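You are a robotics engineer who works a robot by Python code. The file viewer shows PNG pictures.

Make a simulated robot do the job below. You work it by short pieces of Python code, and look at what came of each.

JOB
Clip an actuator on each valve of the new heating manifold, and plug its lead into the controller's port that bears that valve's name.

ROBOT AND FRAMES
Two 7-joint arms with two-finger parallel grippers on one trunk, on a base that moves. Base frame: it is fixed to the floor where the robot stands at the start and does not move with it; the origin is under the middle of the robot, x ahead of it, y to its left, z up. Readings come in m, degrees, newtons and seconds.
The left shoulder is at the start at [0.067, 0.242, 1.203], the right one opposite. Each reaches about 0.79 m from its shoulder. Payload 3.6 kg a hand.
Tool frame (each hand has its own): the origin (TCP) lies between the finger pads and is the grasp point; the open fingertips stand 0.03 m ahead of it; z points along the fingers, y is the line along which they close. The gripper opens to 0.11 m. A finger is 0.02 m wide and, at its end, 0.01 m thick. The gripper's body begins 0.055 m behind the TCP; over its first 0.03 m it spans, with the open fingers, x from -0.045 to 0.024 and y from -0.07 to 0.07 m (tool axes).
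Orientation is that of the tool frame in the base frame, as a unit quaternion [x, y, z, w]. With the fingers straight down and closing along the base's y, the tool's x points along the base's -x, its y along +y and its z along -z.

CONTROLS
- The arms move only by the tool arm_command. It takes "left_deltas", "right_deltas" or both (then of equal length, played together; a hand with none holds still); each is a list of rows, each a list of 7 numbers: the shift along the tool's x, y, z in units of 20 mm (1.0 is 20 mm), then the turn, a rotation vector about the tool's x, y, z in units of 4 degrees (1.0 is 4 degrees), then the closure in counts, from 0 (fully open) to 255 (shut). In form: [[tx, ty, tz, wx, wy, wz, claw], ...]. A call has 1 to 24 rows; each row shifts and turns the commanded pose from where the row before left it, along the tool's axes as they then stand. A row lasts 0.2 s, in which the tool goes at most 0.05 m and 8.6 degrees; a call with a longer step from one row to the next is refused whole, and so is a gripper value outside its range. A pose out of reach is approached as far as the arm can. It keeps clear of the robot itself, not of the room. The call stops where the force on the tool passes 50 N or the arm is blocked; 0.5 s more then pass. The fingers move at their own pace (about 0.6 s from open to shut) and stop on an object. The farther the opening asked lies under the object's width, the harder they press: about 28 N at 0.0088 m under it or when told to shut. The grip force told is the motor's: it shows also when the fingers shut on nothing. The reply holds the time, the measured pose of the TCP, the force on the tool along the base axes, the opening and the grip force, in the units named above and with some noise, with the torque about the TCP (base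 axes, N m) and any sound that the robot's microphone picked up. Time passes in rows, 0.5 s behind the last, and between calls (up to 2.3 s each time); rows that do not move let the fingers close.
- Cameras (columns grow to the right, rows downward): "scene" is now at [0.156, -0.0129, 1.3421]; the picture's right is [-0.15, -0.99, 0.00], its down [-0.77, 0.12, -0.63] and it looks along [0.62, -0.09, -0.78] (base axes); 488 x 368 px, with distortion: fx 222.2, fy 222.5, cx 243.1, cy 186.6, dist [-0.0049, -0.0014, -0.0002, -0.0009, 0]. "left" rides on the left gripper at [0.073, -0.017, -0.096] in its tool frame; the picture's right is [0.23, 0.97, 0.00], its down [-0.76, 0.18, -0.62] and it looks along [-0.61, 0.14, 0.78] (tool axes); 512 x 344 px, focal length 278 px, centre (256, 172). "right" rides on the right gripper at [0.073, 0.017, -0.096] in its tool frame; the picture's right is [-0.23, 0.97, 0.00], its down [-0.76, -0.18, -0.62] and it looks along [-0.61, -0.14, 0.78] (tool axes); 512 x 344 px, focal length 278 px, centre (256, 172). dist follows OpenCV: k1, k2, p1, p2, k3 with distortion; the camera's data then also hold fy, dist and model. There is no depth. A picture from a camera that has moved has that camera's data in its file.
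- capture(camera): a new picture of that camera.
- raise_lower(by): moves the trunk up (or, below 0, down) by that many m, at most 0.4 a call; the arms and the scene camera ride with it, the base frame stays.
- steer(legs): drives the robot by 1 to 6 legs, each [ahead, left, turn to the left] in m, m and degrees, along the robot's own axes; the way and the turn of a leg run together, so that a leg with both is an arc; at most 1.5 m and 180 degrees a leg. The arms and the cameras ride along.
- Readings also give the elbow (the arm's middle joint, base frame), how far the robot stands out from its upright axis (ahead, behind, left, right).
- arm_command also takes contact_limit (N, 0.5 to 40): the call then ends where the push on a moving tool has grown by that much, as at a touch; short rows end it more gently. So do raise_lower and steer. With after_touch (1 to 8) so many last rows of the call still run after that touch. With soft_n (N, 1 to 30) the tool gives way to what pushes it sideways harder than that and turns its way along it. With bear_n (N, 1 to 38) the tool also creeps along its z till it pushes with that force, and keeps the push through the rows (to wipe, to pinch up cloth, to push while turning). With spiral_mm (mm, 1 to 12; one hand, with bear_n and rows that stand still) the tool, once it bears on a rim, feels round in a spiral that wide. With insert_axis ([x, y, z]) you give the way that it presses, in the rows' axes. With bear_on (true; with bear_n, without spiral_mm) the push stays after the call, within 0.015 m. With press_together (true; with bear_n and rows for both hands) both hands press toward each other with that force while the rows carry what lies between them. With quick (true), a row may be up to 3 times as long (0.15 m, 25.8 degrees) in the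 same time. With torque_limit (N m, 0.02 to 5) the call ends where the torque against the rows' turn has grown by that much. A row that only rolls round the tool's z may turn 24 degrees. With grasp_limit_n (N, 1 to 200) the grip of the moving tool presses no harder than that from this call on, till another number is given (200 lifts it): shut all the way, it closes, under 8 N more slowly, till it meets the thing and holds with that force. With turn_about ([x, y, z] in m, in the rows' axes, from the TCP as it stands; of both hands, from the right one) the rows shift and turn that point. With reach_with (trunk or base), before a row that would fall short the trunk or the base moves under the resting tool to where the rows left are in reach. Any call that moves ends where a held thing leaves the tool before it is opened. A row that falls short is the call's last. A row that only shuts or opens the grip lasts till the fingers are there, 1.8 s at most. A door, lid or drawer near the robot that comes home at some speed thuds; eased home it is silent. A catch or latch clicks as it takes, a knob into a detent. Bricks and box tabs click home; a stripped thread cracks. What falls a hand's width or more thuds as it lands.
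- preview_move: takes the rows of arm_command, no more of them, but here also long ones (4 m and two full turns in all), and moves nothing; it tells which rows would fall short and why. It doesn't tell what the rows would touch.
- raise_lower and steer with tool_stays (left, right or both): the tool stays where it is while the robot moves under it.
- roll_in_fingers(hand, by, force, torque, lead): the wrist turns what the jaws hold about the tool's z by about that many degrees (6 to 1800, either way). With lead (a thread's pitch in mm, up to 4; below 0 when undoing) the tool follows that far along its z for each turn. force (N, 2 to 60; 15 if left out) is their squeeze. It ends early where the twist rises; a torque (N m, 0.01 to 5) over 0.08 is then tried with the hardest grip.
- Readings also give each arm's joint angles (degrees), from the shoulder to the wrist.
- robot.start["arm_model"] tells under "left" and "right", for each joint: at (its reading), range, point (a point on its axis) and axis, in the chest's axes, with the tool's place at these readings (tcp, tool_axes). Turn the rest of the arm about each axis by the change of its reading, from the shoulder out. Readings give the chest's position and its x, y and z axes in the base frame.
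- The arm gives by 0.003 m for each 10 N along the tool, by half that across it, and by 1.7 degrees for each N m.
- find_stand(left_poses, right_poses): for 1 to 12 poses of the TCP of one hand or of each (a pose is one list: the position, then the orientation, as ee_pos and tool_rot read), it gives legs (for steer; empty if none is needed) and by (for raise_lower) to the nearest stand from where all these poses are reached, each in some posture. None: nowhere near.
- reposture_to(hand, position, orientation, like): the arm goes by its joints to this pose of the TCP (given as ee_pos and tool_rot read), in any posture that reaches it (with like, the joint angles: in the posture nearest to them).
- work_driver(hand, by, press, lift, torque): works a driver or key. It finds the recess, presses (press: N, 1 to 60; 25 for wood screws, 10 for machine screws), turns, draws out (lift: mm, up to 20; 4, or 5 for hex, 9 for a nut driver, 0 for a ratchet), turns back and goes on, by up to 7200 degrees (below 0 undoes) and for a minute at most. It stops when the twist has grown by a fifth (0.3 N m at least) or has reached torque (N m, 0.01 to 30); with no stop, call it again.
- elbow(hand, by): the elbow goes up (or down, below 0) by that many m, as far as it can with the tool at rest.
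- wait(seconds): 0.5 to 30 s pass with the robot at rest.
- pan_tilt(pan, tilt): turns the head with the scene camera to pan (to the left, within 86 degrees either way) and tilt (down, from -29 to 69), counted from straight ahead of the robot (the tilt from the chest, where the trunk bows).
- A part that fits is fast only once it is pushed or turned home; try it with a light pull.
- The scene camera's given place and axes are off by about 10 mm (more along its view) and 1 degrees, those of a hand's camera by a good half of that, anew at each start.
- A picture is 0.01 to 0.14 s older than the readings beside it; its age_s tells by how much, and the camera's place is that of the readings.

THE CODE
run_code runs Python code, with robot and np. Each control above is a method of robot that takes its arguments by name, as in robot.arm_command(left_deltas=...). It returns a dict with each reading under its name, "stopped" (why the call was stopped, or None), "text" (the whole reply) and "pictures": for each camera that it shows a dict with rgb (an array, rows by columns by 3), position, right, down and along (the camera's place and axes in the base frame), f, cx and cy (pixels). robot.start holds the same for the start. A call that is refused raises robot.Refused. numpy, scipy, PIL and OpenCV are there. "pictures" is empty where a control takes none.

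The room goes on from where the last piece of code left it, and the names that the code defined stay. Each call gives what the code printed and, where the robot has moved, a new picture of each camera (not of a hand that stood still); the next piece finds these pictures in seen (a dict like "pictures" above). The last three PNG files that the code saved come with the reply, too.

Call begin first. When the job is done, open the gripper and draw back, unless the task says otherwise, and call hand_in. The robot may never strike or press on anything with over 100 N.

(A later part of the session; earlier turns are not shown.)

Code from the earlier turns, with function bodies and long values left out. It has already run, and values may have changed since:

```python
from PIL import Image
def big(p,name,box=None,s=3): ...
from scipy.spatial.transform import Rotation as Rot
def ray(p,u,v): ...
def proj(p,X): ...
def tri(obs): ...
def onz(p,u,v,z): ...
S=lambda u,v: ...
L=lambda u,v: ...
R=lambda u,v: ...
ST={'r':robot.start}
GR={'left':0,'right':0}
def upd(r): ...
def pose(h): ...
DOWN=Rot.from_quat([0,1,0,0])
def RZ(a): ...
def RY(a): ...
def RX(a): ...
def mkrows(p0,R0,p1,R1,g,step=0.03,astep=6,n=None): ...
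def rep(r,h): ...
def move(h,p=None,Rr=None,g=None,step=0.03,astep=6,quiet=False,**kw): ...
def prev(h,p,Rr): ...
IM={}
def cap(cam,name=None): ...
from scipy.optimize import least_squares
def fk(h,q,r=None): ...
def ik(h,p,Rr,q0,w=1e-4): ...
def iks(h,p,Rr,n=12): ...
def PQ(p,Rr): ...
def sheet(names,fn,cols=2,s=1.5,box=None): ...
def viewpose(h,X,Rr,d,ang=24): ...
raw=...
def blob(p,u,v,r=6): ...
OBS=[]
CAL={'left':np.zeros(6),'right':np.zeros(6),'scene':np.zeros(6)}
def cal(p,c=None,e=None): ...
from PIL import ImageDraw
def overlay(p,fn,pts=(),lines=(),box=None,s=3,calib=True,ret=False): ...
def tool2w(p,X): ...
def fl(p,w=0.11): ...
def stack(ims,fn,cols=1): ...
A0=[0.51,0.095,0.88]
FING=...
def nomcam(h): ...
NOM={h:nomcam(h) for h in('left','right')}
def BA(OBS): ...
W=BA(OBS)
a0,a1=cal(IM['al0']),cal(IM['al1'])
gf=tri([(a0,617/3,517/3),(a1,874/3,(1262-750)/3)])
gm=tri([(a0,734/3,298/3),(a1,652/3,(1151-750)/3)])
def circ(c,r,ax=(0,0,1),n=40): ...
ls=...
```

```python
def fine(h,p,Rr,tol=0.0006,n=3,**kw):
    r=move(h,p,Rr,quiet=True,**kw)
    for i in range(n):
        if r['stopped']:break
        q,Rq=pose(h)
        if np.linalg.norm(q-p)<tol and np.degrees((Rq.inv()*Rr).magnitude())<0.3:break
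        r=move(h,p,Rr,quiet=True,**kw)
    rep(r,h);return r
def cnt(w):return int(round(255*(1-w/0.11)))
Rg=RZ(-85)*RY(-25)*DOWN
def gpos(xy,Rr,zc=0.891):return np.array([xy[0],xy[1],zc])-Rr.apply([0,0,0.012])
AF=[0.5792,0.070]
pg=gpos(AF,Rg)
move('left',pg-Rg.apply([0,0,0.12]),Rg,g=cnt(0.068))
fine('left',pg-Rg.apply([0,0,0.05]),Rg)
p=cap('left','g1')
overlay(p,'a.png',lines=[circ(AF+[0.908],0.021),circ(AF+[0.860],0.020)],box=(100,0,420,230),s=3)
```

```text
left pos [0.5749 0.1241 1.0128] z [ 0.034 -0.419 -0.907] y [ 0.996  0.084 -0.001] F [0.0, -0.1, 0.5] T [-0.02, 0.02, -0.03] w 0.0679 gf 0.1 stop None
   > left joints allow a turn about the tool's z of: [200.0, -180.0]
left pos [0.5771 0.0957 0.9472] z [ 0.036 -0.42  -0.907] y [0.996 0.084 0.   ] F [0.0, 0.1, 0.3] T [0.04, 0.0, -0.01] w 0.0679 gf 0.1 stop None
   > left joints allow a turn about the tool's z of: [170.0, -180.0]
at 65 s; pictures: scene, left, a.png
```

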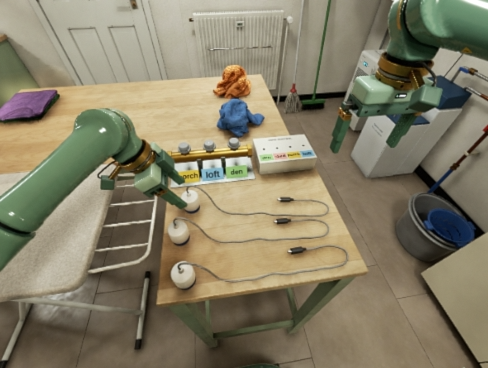

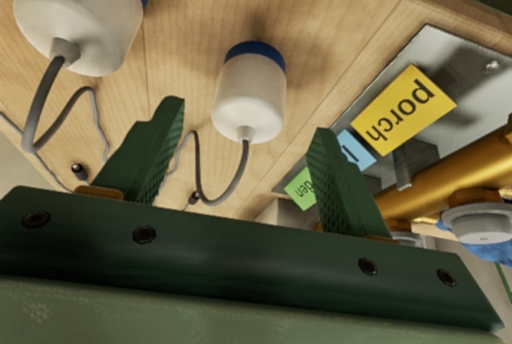

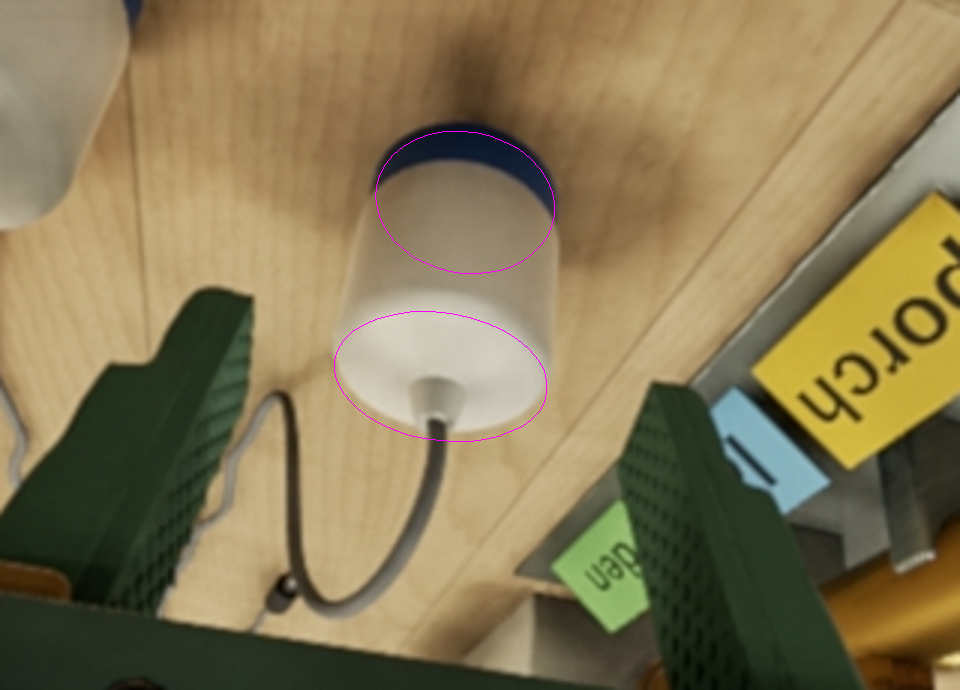

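```python
def grip(h,g,n=5,**kw):
    GR[h]=g;r=upd(robot.arm_command(**{h+'_deltas':[[0,0,0,0,0,0,g]]*n},**kw));rep(r,h);return r
pg=gpos([0.5795,0.0705],Rg,0.890)
r=move('left',pg,Rg,step=0.01,contact_limit=5)
if not r['stopped']:
    fine('left',pg,Rg)
    grip('left',cnt(0.05),2)
    grip('left',255)
    p=cap('left','g2')
    move('left',pose('left')[0]+[0,0,0.04],step=0.01)
    r=upd(robot.wait(seconds=1));rep(r,'left')
    p=cap('left','g3')
    sheet(['g2','g3'],'a.png',2,2.5,(100,0,400,230))
```

```text
left pos [0.5798 0.0764 0.9018] z [ 0.036 -0.42  -0.907] y [ 0.996  0.087 -0.   ] F [-0.5, -0.1, -0.2] T [0.04, -0.02, 0.06] w 0.0679 gf 0.1 stop None
   > left joints allow a turn about the tool's z of: [160.0, -180.0]
left pos [0.5794 0.0741 0.9009] z [ 0.034 -0.424 -0.905] y [ 0.997  0.082 -0.001] F [0.3, -0.3, -0.6] T [0.0, 0.0, -0.02] w 0.0679 gf 0.1 stop None
   > left joints allow a turn about the tool's z of: [160.0, -180.0]
left pos [0.5791 0.0754 0.901 ] z [ 0.031 -0.424 -0.905] y [ 0.997  0.082 -0.004] F [-0.3, 0.5, 0.1] T [-0.04, -0.01, 0.02] w 0.0499 gf 0.0 stop None
   > left joints allow a turn about the tool's z of: [160.0, -180.0]
left pos [0.5792 0.0759 0.9009] z [ 0.037 -0.424 -0.905] y [0.996 0.084 0.001] F [-1.1, 0.4, 1.6] T [0.05, 0.03, 0.02] w 0.0426 gf 28.0 stop None
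   > left joints allow a turn about the tool's z of: [160.0, -180.0]
left pos [0.5791 0.0757 0.9389] z [ 0.037 -0.424 -0.905] y [0.997 0.083 0.002] F [0.1, 0.2, -0.9] T [0.05, 0.0, 0.03] w 0.0426 gf 27.8 stop None
   > left joints allow a turn about the tool's z of: [170.0, -180.0]
left pos [0.5788 0.0759 0.9389] z [ 0.037 -0.424 -0.905] y [0.997 0.083 0.002] F [-0.1, 0.2, -0.9] T [0.01, 0.05, -0.05] w 0.0426 gf 28.5 stop None
at 75 s; pictures: scene, left, a.png
```

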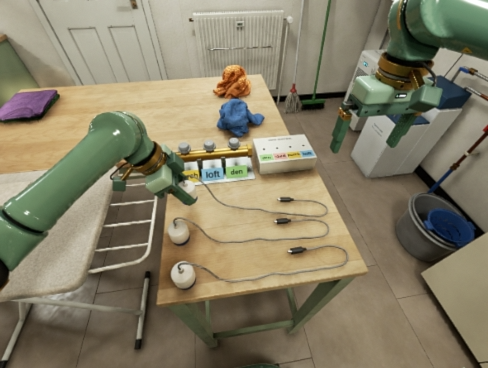

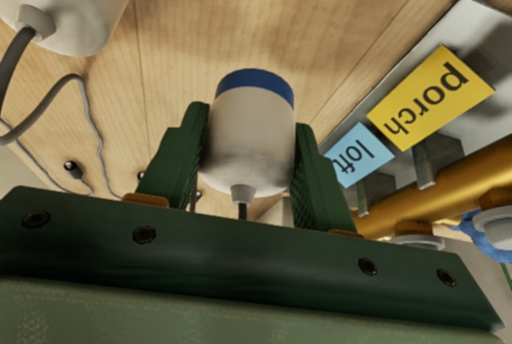

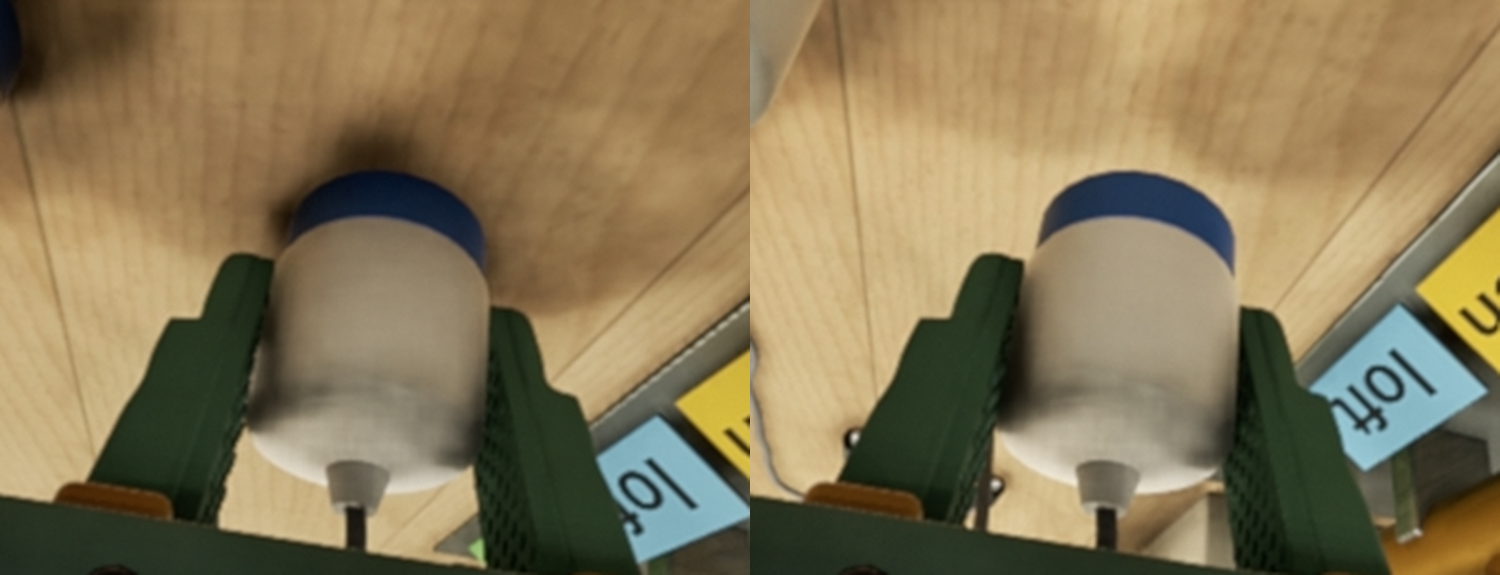

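```python
g2=IM['g2'];BOT=g2['R'].inv().apply(np.array([0.5795,0.0705,0.859])-g2['tcp']);print(BOT)
BOT[1]=0
def tcp_for(pt_tool,X,Rr):return np.array(X)-Rr.apply(pt_tool)
Rp=RZ(-55)*RY(-25)*DOWN
move('left',tcp_for(BOT,[0.60,0.055,0.985],Rg),Rg,step=0.015,quiet=True)
Vd=W['Vden']
prev('left',tcp_for(BOT,[Vd[0],Vd[1],0.975],Rp),Rp)
move('left',tcp_for(BOT,[Vd[0],Vd[1],0.985],Rp),Rp,step=0.012)
s=cap('scene');big(s,'a.png',(140,90,380,310),4)
```

```text
[ 0.0129 -0.0002  0.0402]
left hand would fall short: row 12 (row 12: the arm is stretched; short by 0.013 m and 2.0 degrees; the last pose is in reach with the trunk moved by -0.05 m; with reach_with the robot looks for a place from which the rows are in reach)
left pos [ 0.7185 -0.051   1.0259] z [ 0.231 -0.359 -0.904] y [ 0.839  0.543 -0.001] F [0.0, 0.6, -1.6] T [0.01, 0.04, 0.02] w 0.0426 gf 28.1 stop None
   > left hand out of reach, approached as far as the arm can: row 15 (row 15: the arm is stretched; short by 0.013 m and 2.0 degrees)
   > left joints allow a turn about the tool's z of: [170.0, -180.0]
at 80 s; pictures: scene, left, a.png
```

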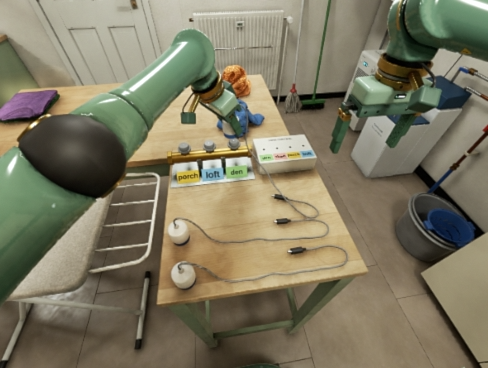

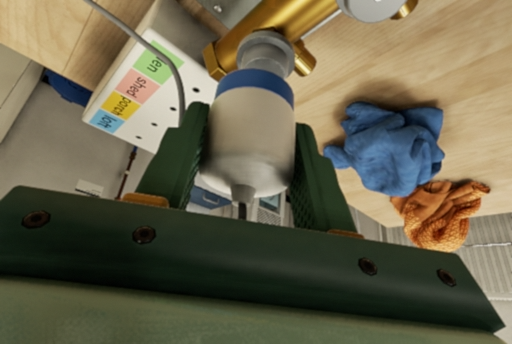

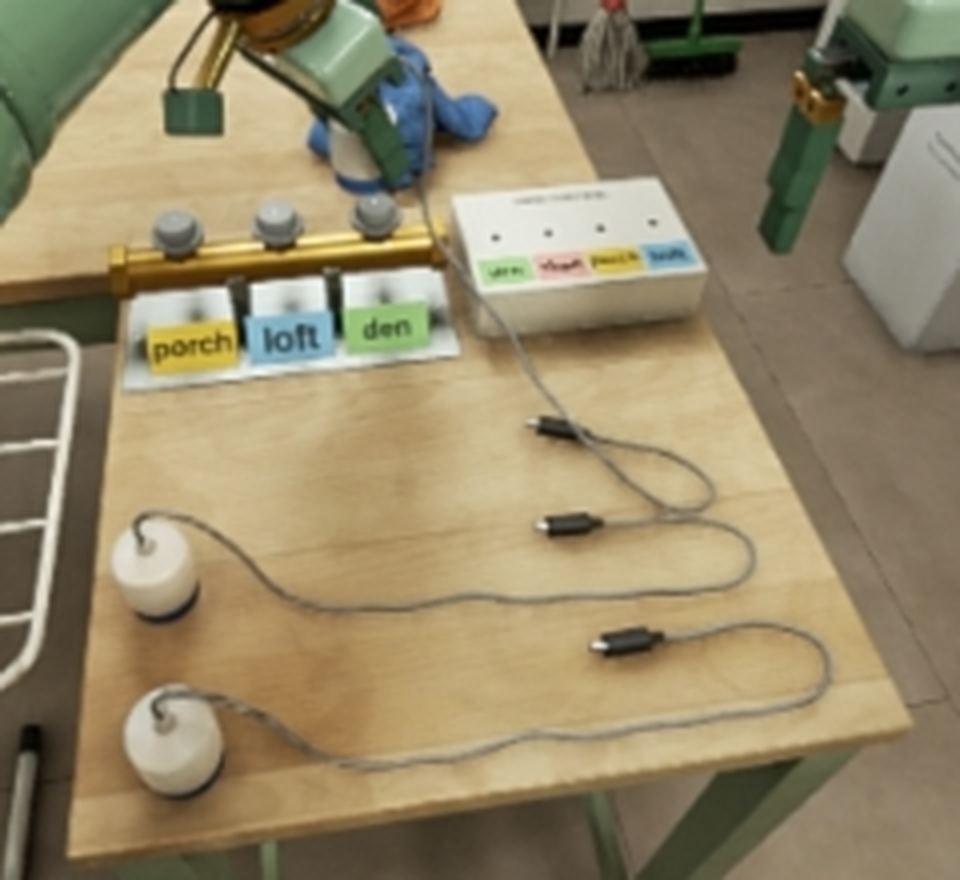

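```python
Rp=RZ(-38)*RY(-25)*DOWN
move('left',tcp_for(BOT,[Vd[0]-0.015,Vd[1]+0.01,0.985],Rp),Rp,step=0.012)
r=upd(robot.raise_lower(by=-0.06,tool_stays='both'));print(r['text'])
for z in(0.97,0.935):
    o=ik('left',tcp_for(BOT,[Vd[0],Vd[1],z],Rp),Rp,r['left_joint angles']);print(np.round(o[0]),o[1:])
prev('left',tcp_for(BOT,[Vd[0],Vd[1],0.97],Rp),Rp)
prev('left',tcp_for(BOT,[Vd[0],Vd[1],0.93],Rp),Rp)
```

```text
left pos [ 0.7125 -0.0516  1.0267] z [ 0.33  -0.26  -0.908] y [ 0.614  0.789 -0.003] F [-0.4, -0.1, -0.8] T [0.04, -0.03, 0.03] w 0.0426 gf 28.1 stop None
   > left joints allow a turn about the tool's z of: [200.0, -140.0]
clock: 83.0
left_ee_pos: [0.7135, -0.0524, 1.0279]
left_tool_rot: [0.317, 0.924, -0.07, 0.203]
left_wrist_force: [-0.5, 0.3, 0.1]
left_torque: [-0.02, -0.03, 0.04]
left_width: 0.0426
left_finger_force: 28.2
left_joint angles: [93.1, -6.4, -56.7, 48.1, 88.3, -101.9, 40.3]
left_elbow: [0.4419, 0.1825, 1.1195]
right_ee_pos: [0.5204, -0.3, 1.099]
right_tool_rot: [0.001, 1.0, 0.0, 0.0]
right_wrist_force: [-0.3, -0.5, -0.6]
right_torque: [0.0, 0.0, -0.04]
right_width: 0.1099
right_finger_force: 0.0
right_joint angles: [122.3, 57.8, -91.1, 104.3, 153.1, -130.5, 95.9]
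right_elbow: [0.3145, -0.4861, 1.2148]
trunk travel left (down, up): [-0.259, 0.504]
robot x, y, heading: [0.0506, -0.0025, -0.0]
stands out: [0.699, 0.302, 0.301, 0.557]
chest position: [0.1169, -0.0, 1.1468]
chest axes: [[0.9826, 0.0017, -0.1855], [-0.0017, 1.0, 0.0002], [0.1855, 0.0001, 0.9826]]
head pan, tilt: [-7.9, 48.1]
[ 99.  -9. -72.  37.  98. -89.  32.] (np.float64(2.762328505925321e-05), np.float64(0.0077591897091123406), np.float64(14.138522355001523), array([0.4398, 0.1669, 1.1445]))
[ 96.  -8. -73.  38.  95. -85.  31.] (np.float64(2.510679822727615e-05), np.float64(0.006847336913736822), np.float64(14.708608884606878), array([0.4399, 0.1698, 1.1247]))
every row is in reach
every row is in reach
at 83 s; pictures: scene, left
```

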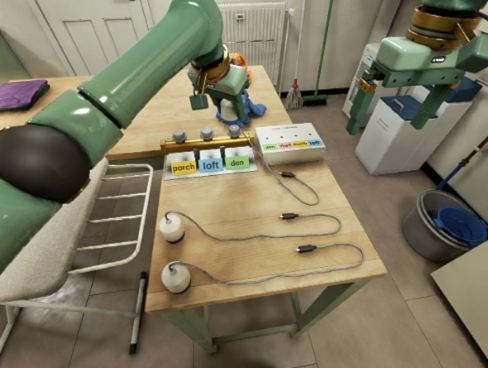

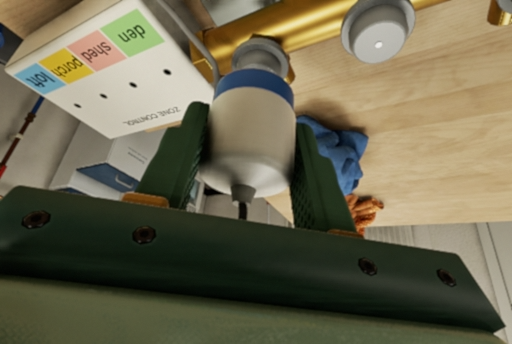

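```python
fine('left',tcp_for(BOT,[Vd[0],Vd[1],0.962],Rp),Rp,step=0.008)
Rr=RZ(55)*RY(-42)*DOWN;pv=viewpose('right',[Vd[0],Vd[1],0.96],Rr,0.28,28);print(pv)
prev('right',pv,Rr)
move('right',pv,Rr)
a=cap('right','v1');b=cap('left','v2')
def actlines(bot,ax=(0,0,1)):
    bot=np.array(bot);ax=np.array(ax);return [circ(bot,0.0205,ax),circ(bot+ax*0.009,0.021,ax),circ(bot+ax*0.046,0.0213,ax)]
def vlines(V):return [circ([V[0],V[1],0.949],0.015),circ([V[0],V[1],0.936],0.020)]
bot=tool2w(b,BOT);print(bot)
ls=actlines(bot)+vlines(Vd)
def around(p,X,w=60,h=50):
    u,v=proj(cal(p),X);return(u-w,v-h,u+w,v+h)
stack([overlay(p,None,lines=l,box=around(p,bot),s=6,ret=True) for p in(a,b) for l in([],ls)],'a.png',2)
```

```text
left pos [ 0.7272 -0.0611  1.0048] z [ 0.331 -0.261 -0.907] y [ 0.618  0.786 -0.001] F [0.3, -0.1, -0.8] T [0.05, 0.04, 0.0] w 0.0426 gf 28.1 stop None
   > left joints allow a turn about the tool's z of: [200.0, -140.0]
[ 0.6492 -0.1821  1.0333]
every row is in reach
right pos [ 0.6468 -0.1824  1.0339] z [ 0.39   0.548 -0.74 ] y [-0.818  0.575 -0.005] F [0.4, 0.0, -0.1] T [-0.01, -0.01, 0.01] w 0.1099 gf 0.1 stop None
   > right joints allow a turn about the tool's z of: [170.0, -190.0]
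[ 0.7313 -0.0645  0.9629]
at 89 s; pictures: scene, right, left, a.png
```

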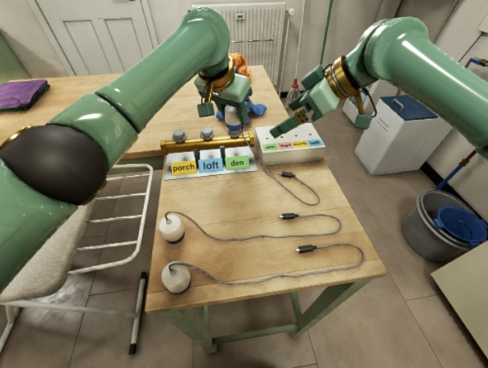

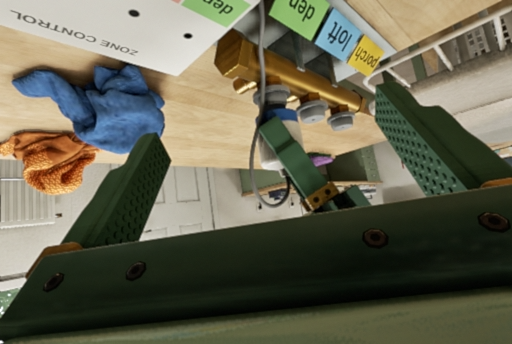

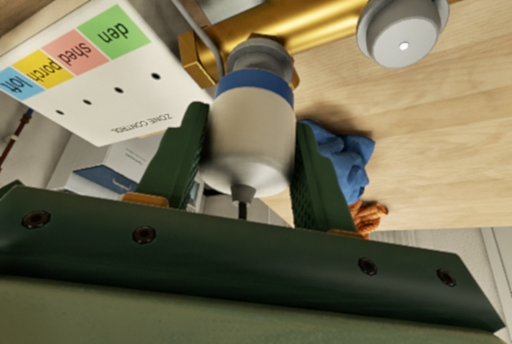

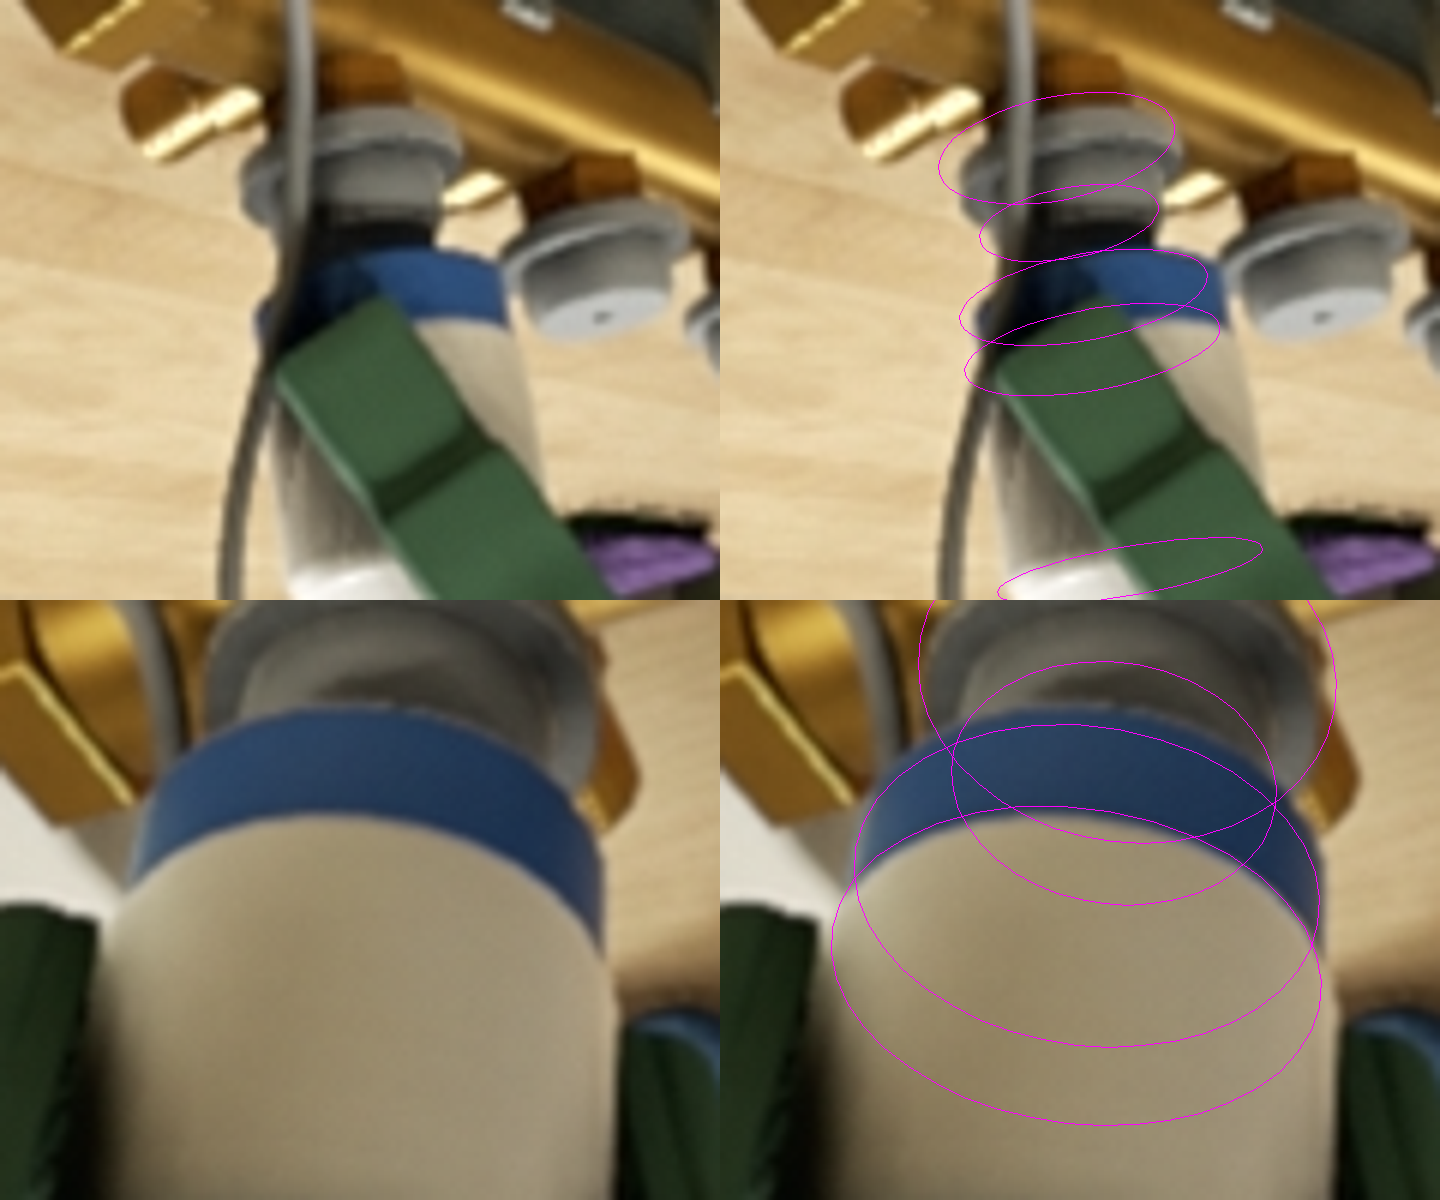

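```python
fine('left',tcp_for(BOT,[Vd[0]-0.0003,Vd[1]-0.0003,0.956],Rp),Rp,step=0.004)
r=move('left',tcp_for(BOT,[Vd[0]-0.0003,Vd[1]-0.0003,0.930],Rp),Rp,step=0.002,contact_limit=5)
a=cap('right','v1');b=cap('left','v2');bot=tool2w(b,BOT);print(bot)
stack([overlay(p,None,box=around(p,bot),s=6,ret=True) for p in(a,b)],'a.png',2)
```

```text
left pos [ 0.7277 -0.0611  0.9975] z [ 0.33  -0.259 -0.908] y [0.617 0.787 0.   ] F [0.8, -0.1, -1.4] T [0.03, 0.02, 0.01] w 0.0426 gf 28.3 stop None
   > left joints allow a turn about the tool's z of: [200.0, -140.0]
left pos [ 0.7278 -0.061   0.9832] z [ 0.331 -0.261 -0.907] y [ 0.618  0.786 -0.001] F [-5.5, 1.8, -0.7] T [-0.02, -0.04, -0.01] w 0.0426 gf 27.6 stop stopped in row 10 (left hand): the force on the tool changed by as much as was asked; the commanded pose now lies on the row's line, as far along as the tool got
   > left joints allow a turn about the tool's z of: [200.0, -140.0]
   > heard: snap
   > stopped in row 10 (left hand): the force on the tool changed by as much as was asked; the commanded pose now lies on the row's line, as far along as the tool got
[ 0.7319 -0.0643  0.9413]
at 93 s; pictures: scene, left, a.png
```

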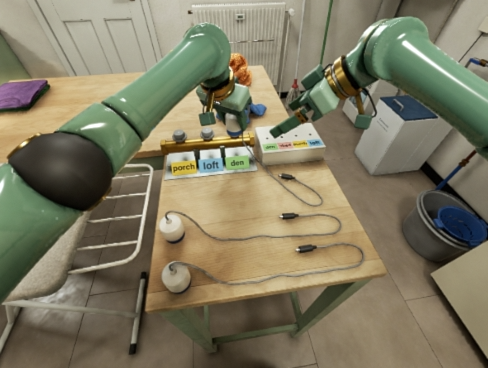

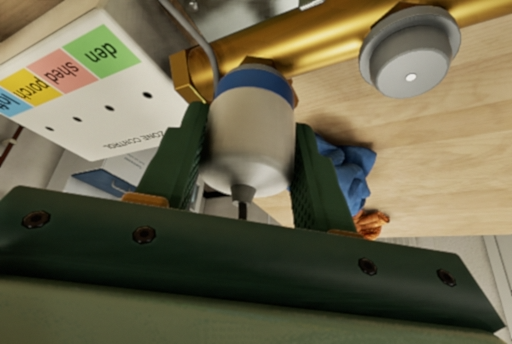

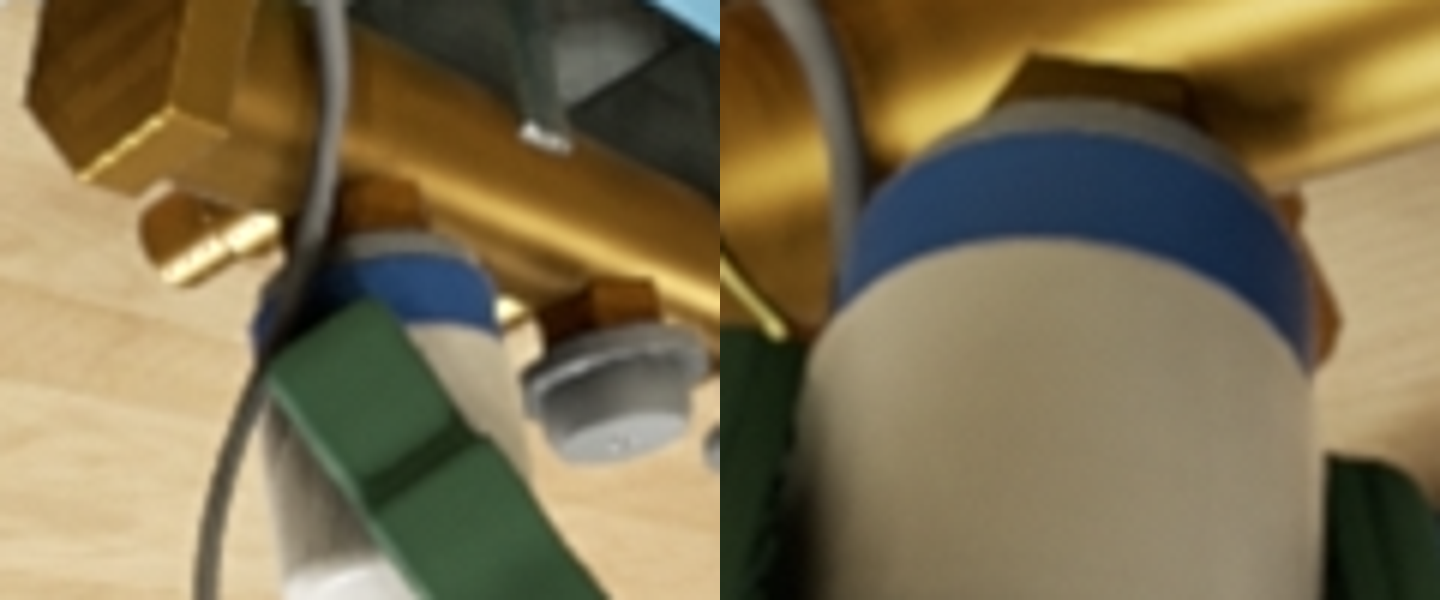

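```python
def shift(h,d,n=1,still=0,**kw):
    p0,R0=pose(h);rows=mkrows(p0,R0,p0+np.array(d),R0,GR[h],n=n)+[[0,0,0,0,0,0,GR[h]]]*still
    r=upd(robot.arm_command(**{h+'_deltas':rows},**kw));rep(r,h);return r
r=shift('left',[0,0,-0.008],8,contact_limit=15)
r=upd(robot.wait(seconds=0.5));rep(r,'left')
b=cap('left','v3');print(tool2w(b,BOT))
```

```text
left pos [ 0.7278 -0.061   0.9832] z [ 0.33  -0.259 -0.908] y [0.617 0.787 0.   ] F [-5.8, 2.5, 1.0] T [0.03, 0.06, -0.01] w 0.0426 gf 28.0 stop stopped in row 8 (left hand): the force on the tool changed by as much as was asked; the commanded pose now lies on the row's line, as far along as the tool got
   > left joints allow a turn about the tool's z of: [200.0, -140.0]
   > stopped in row 8 (left hand): the force on the tool changed by as much as was asked; the commanded pose now lies on the row's line, as far along as the tool got
left pos [ 0.7278 -0.061   0.9832] z [ 0.33  -0.259 -0.908] y [0.617 0.787 0.   ] F [-5.7, 1.8, 0.5] T [0.03, 0.03, 0.0] w 0.0426 gf 28.4 stop None
[ 0.7318 -0.0641  0.9413]
at 96 s; pictures: scene
```

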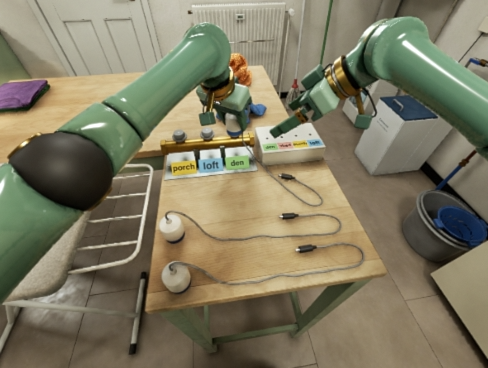

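```python
r=shift('left',[0,0,0.0015],3,still=3)
b=cap('left','v4');print(tool2w(b,BOT))
```

```text
left pos [ 0.7278 -0.061   0.9832] z [ 0.328 -0.258 -0.909] y [ 0.618  0.787 -0.   ] F [-2.6, 0.4, -0.8] T [0.08, 0.03, -0.02] w 0.0426 gf 27.7 stop None
   > left joints allow a turn about the tool's z of: [200.0, -140.0]
[ 0.7318 -0.0641  0.9413]
at 97 s; pictures: scene
```

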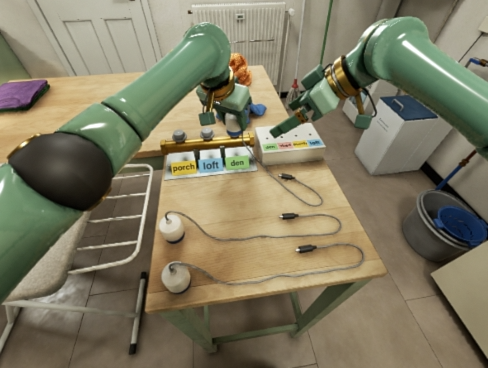

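```python
r=shift('left',[0,0,0.004],8,contact_limit=4)
b=cap('left','v4');print(tool2w(b,BOT))
```

```text
left pos [ 0.7278 -0.061   0.9832] z [ 0.328 -0.258 -0.909] y [ 0.618  0.787 -0.   ] F [-2.3, 1.3, -0.3] T [0.04, 0.02, -0.03] w 0.0426 gf 27.6 stop stopped in row 5 (left hand): the force on the tool changed by as much as was asked; the commanded pose now lies on the row's line, as far along as the tool got
   > left joints allow a turn about the tool's z of: [200.0, -140.0]
   > stopped in row 5 (left hand): the force on the tool changed by as much as was asked; the commanded pose now lies on the row's line, as far along as the tool got
[ 0.7318 -0.0641  0.9413]
at 99 s; pictures: scene
```

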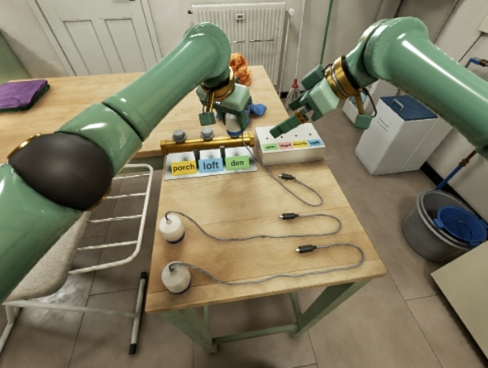

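```python
grip('left',cnt(0.058),4)
p0,R0=pose('left')
move('left',p0-R0.apply([0,0,0.07]),R0,step=0.008)
move('left',[0.60,0.13,1.08],RZ(-60)*RY(-25)*DOWN,g=cnt(0.068),quiet=True)
Rr=RZ(20)*RY(-5)*DOWN;pv=viewpose('right',[0.62,-0.18,0.865],Rr,0.33,24);print(pv)
move('right',pv,Rr)
a=cap('right','p1');s=cap('scene');big(a,'a.png',(0,0,512,250),3);big(s,'b.png',(140,90,400,310),4)
```

```text
left pos [ 0.7293 -0.0609  0.9856] z [ 0.328 -0.258 -0.909] y [ 0.618  0.787 -0.   ] F [-0.1, -0.6, 0.5] T [0.0, -0.01, 0.01] w 0.0574 gf 0.0 stop None
   > left joints allow a turn about the tool's z of: [200.0, -140.0]
left pos [ 0.7053 -0.0426  1.0476] z [ 0.329 -0.261 -0.908] y [ 0.619  0.785 -0.001] F [0.3, -0.6, 0.3] T [-0.02, -0.01, 0.02] w 0.0574 gf 0.0 stop None
   > left joints allow a turn about the tool's z of: [210.0, -130.0]
[ 0.5459 -0.207   1.0644]
right pos [ 0.548  -0.2071  1.0644] z [ 0.084  0.029 -0.996] y [-0.343  0.939 -0.002] F [0.3, -0.1, 0.4] T [0.0, 0.03, -0.02] w 0.1099 gf 0.1 stop None
   > right joints allow a turn about the tool's z of: [130.0, -280.0]
at 106 s; pictures: scene, right, left, a.png, b.png
```

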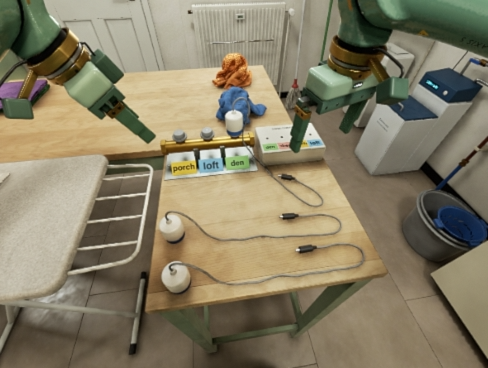

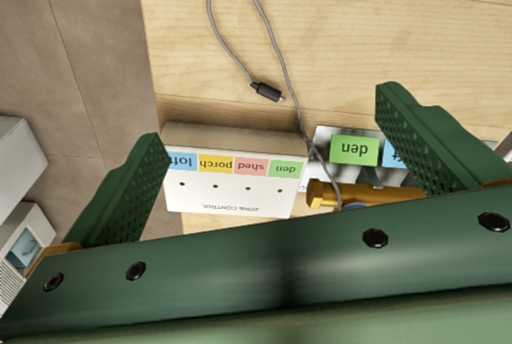

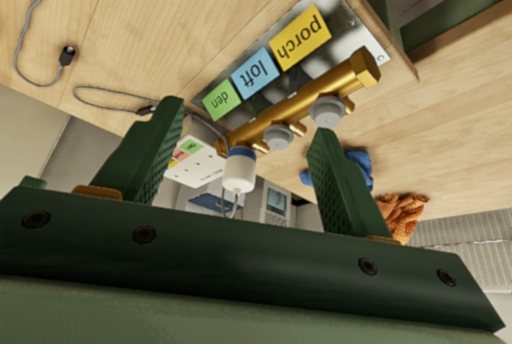

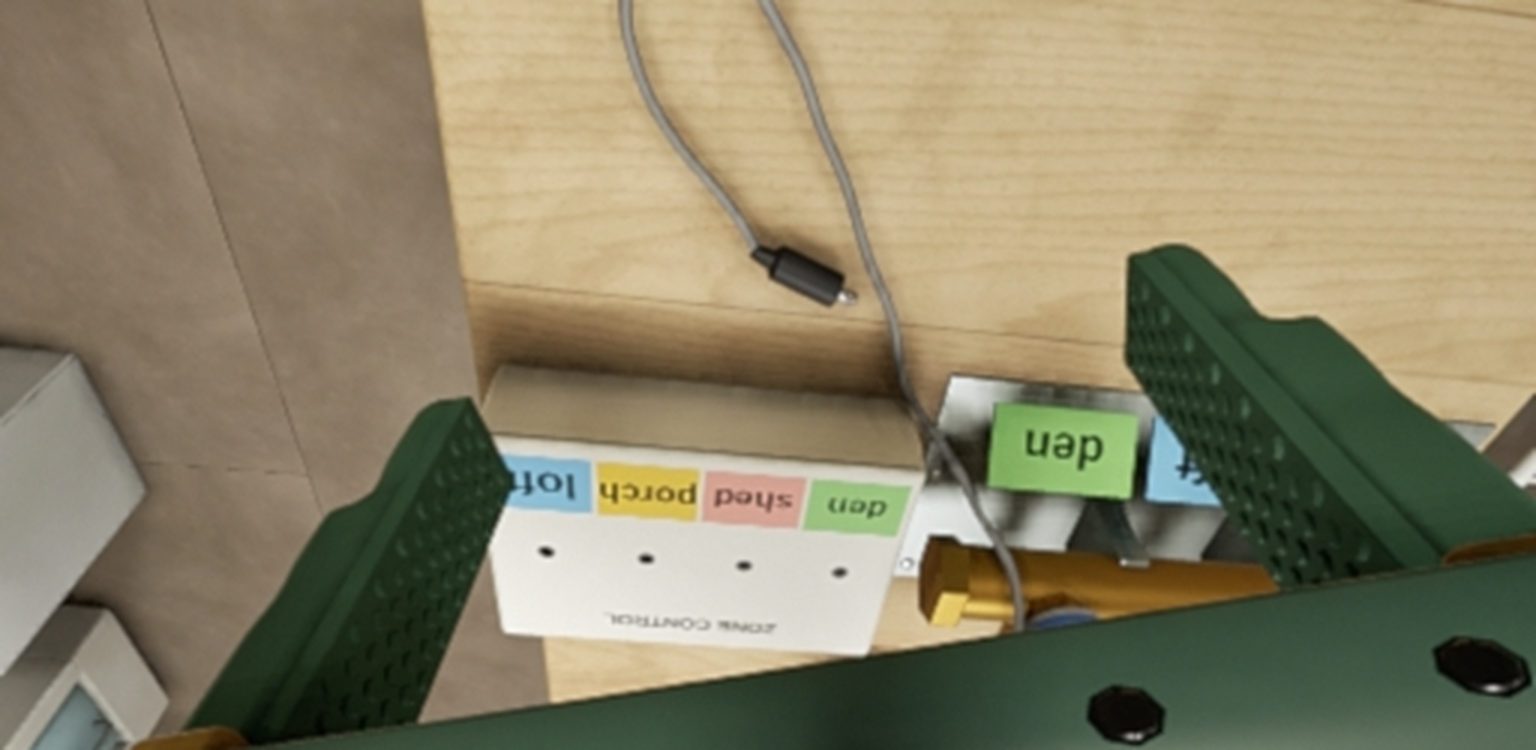

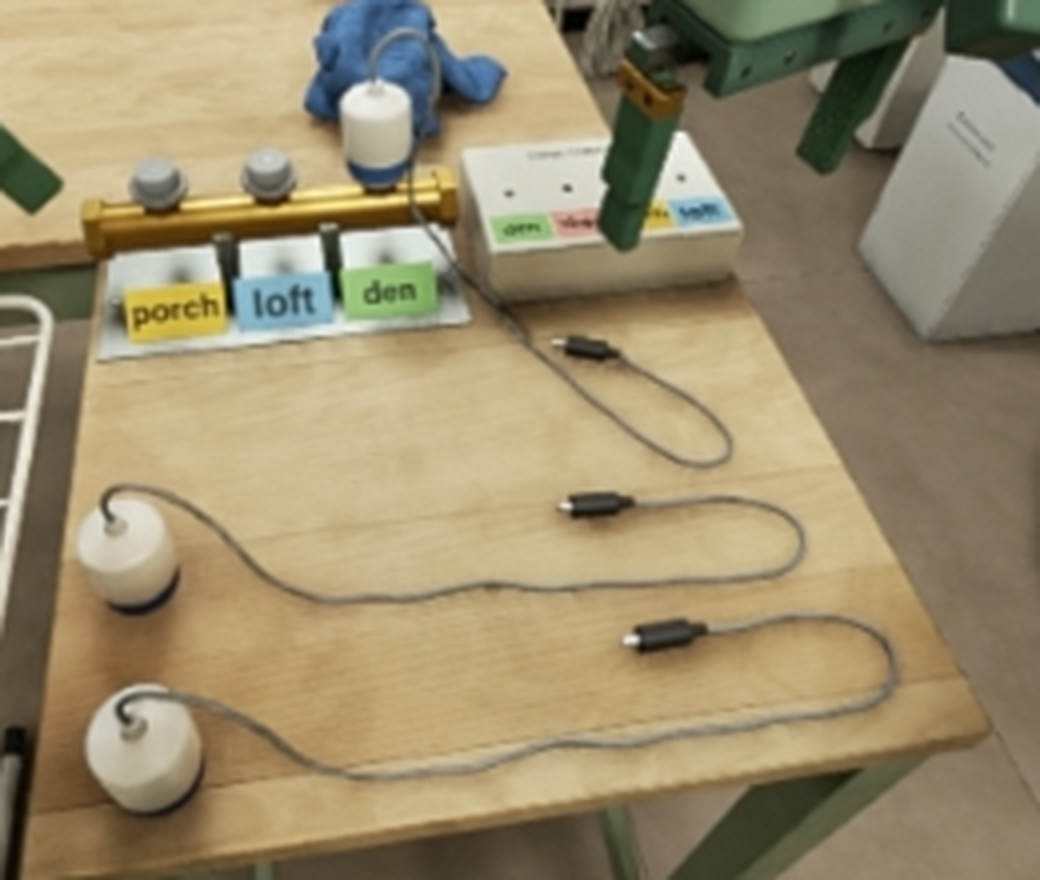

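```python
a=cal(IM['p1'])
tip=onz(a,855/3,298/3,0.865);rear=onz(a,757/3,252/3,0.865);print(tip,rear)
PC=(tip+rear)/2
for i,(yaw,t,d) in enumerate([(0,0,0.20),(70,10,0.20)]):
    Rr=RZ(yaw)*RY(-t)*DOWN;pv=viewpose('right',PC,Rr,d,24);print(pv)
    move('right',pv,Rr);robot.wait(seconds=0.5);cap('right','q%d'%i)
stack([overlay(IM[n],None,box=around(IM[n],PC,60,45),s=8,ret=True) for n in('q0','q1')],'a.png',1)
print([[int(x) for x in around(IM[n],PC,60,45)] for n in('q0','q1')])
```

```text
[ 0.6244 -0.164   0.865 ] [ 0.6097 -0.2037  0.865 ]
[ 0.6087 -0.1839  0.9517]
right pos [ 0.6059 -0.1835  0.9512] z [-0.002  0.002 -1.   ] y [0.002 1.    0.002] F [0.3, 0.2, 0.0] T [0.0, 0.0, 0.02] w 0.1099 gf 0.0 stop None
   > right joints allow a turn about the tool's z of: [110.0, -290.0]
[ 0.6091 -0.2057  0.9489]
right pos [ 0.6091 -0.2068  0.9496] z [ 0.058  0.16  -0.985] y [-0.941  0.338 -0.   ] F [0.1, -0.1, 0.2] T [0.0, 0.0, 0.0] w 0.1099 gf 0.1 stop None
   > right joints allow a turn about the tool's z of: [170.0, -210.0]
[[205, 53, 325, 143], [207, 52, 327, 142]]
at 112 s; pictures: scene, right, a.png
```

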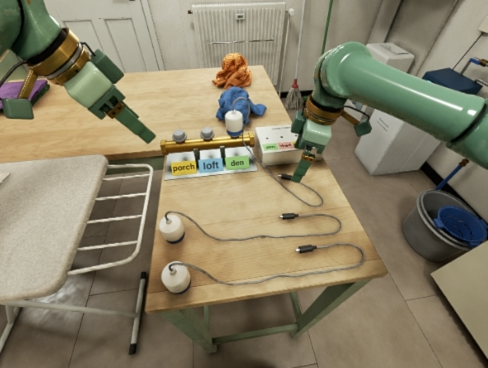

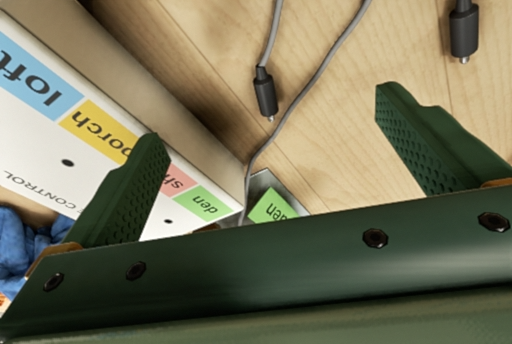

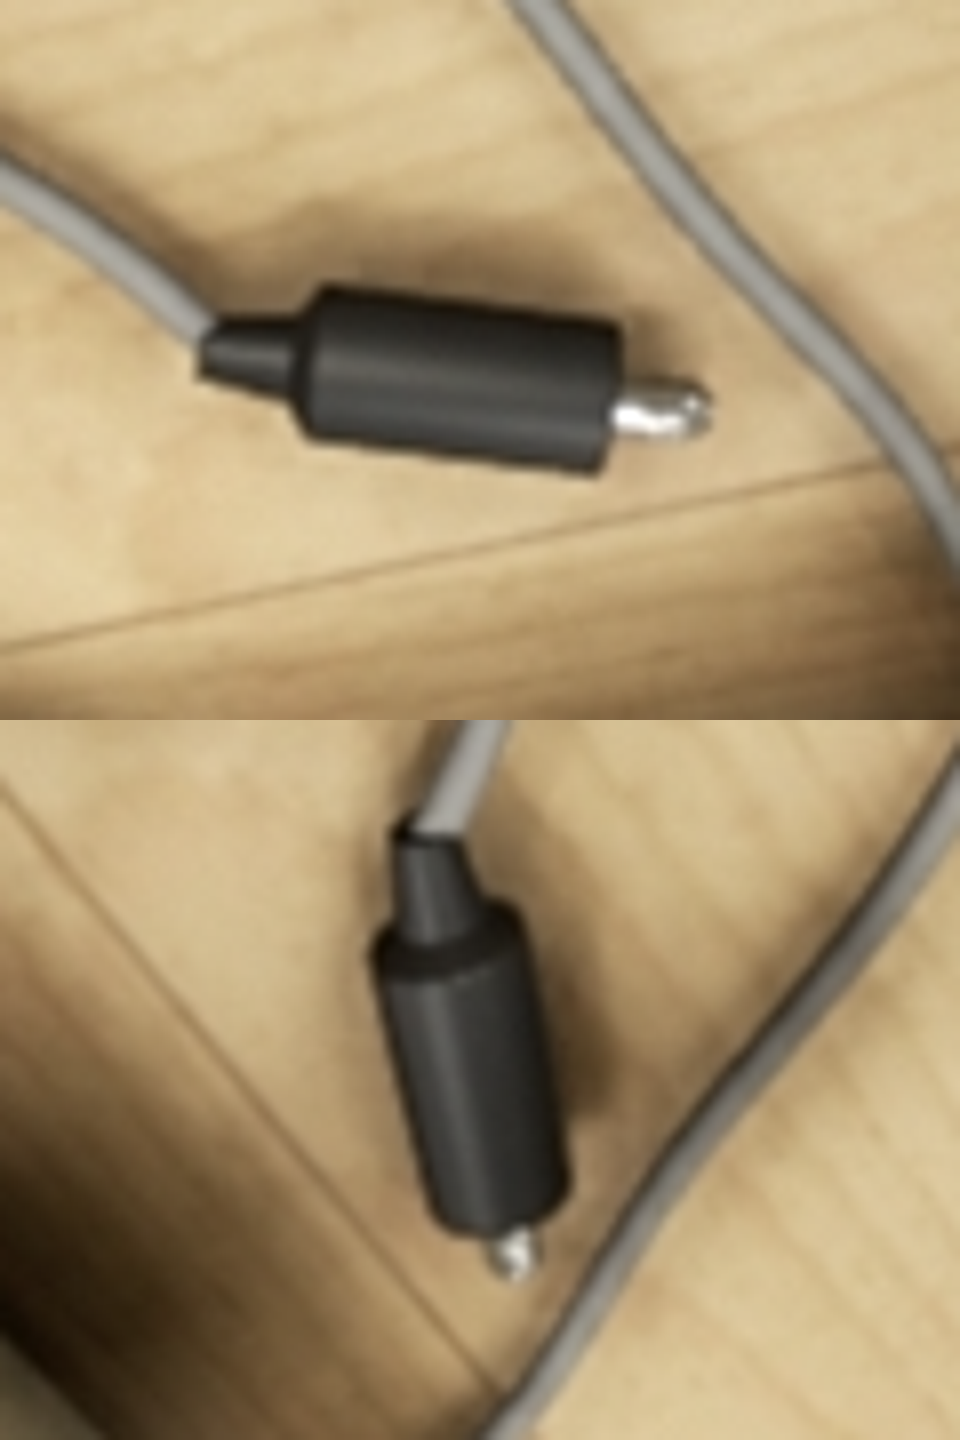

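```python
q0,q1=cal(IM['q0']),cal(IM['q1'])
U=lambda q,o,u,v:(q,o[0]+u/8,o[1]+v/8)
t_=tri([U(q0,(205,53),711,412),U(q1,(207,52),516,548)]);r_=tri([U(q0,(205,53),203,350),U(q1,(207,52),428,115)]);print(t_,r_)
ZT=0.859;ZP=ZT+0.0068
for q,o,pts in((q0,(205,53),[(711,412),(612,400),(305,362),(203,350)]),):
    print([onz(*U(q,o,*x),ZP) for x in pts])
def plugmodel(tip,d):
    tip=np.array(tip);d=np.array(d)/np.linalg.norm(d)
    return [circ(tip-d*s,r,d,20) for s,r in((0.0005,0.0022),(0.0087,0.0068),(0.0355,0.0068),(0.0455,0.0027))]
tip=t_[0].copy();d=t_[0]-r_[0];print(np.linalg.norm(d));d[2]=0;d/=np.linalg.norm(d);print(d,np.degrees(np.arctan2(d[1],d[0])))
stack([overlay(IM[n],None,lines=plugmodel(tip,d),box=around(IM[n],PC,60,45),s=6,ret=True) for n in('q0','q1')],'a.png',2)
ATILT=15
def pickR(d):return RZ(np.degrees(np.arctan2(d[1],d[0])))*RY(-ATILT)*DOWN
Rk=pickR(d)
def pickp(tip,d,Rk,zt,back=0.0245):
    c=np.array(tip)-d*back
    p=c-Rk.apply([0,0,0.0265]);low=(p+Rk.apply([0.0095,0,0.0305]))[2]
    p[2]+=zt+0.0008-low;return p
pk=pickp(tip,d,Rk,ZT);print(pk)
fine('right',pk+[0,0,0.03],Rk,g=cnt(0.026))
a=cap('right','q2');overlay(a,'b.png',lines=plugmodel(tip,d)+fl(a,ST['r']['right_width']),box=(170,20,350,200),s=5)
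```

```text
(array([ 0.6249, -0.1655,  0.8664]), [[-0.2, -0.6], [-0.4, 0.5]]) (array([ 0.6086, -0.2066,  0.8676]), [[-0.3, -0.5], [-0.4, 0.5]])
[array([ 0.6256, -0.1654,  0.8658]), array([ 0.6225, -0.1736,  0.8658]), array([ 0.6129, -0.1987,  0.8658]), array([ 0.6098, -0.2069,  0.8658])]
0.0442462764246489
[0.3673 0.9301 0.    ] 68.44960202110595
[ 0.6133 -0.1946  0.8917]
right pos [ 0.6158 -0.1953  0.9215] z [ 0.092  0.234 -0.968] y [-0.932  0.363 -0.001] F [-0.3, 1.1, -0.4] T [-0.02, -0.01, -0.01] w 0.0258 gf 0.0 stop None
   > right joints allow a turn about the tool's z of: [170.0, -190.0]
at 114 s; pictures: scene, right, a.png, b.png
```

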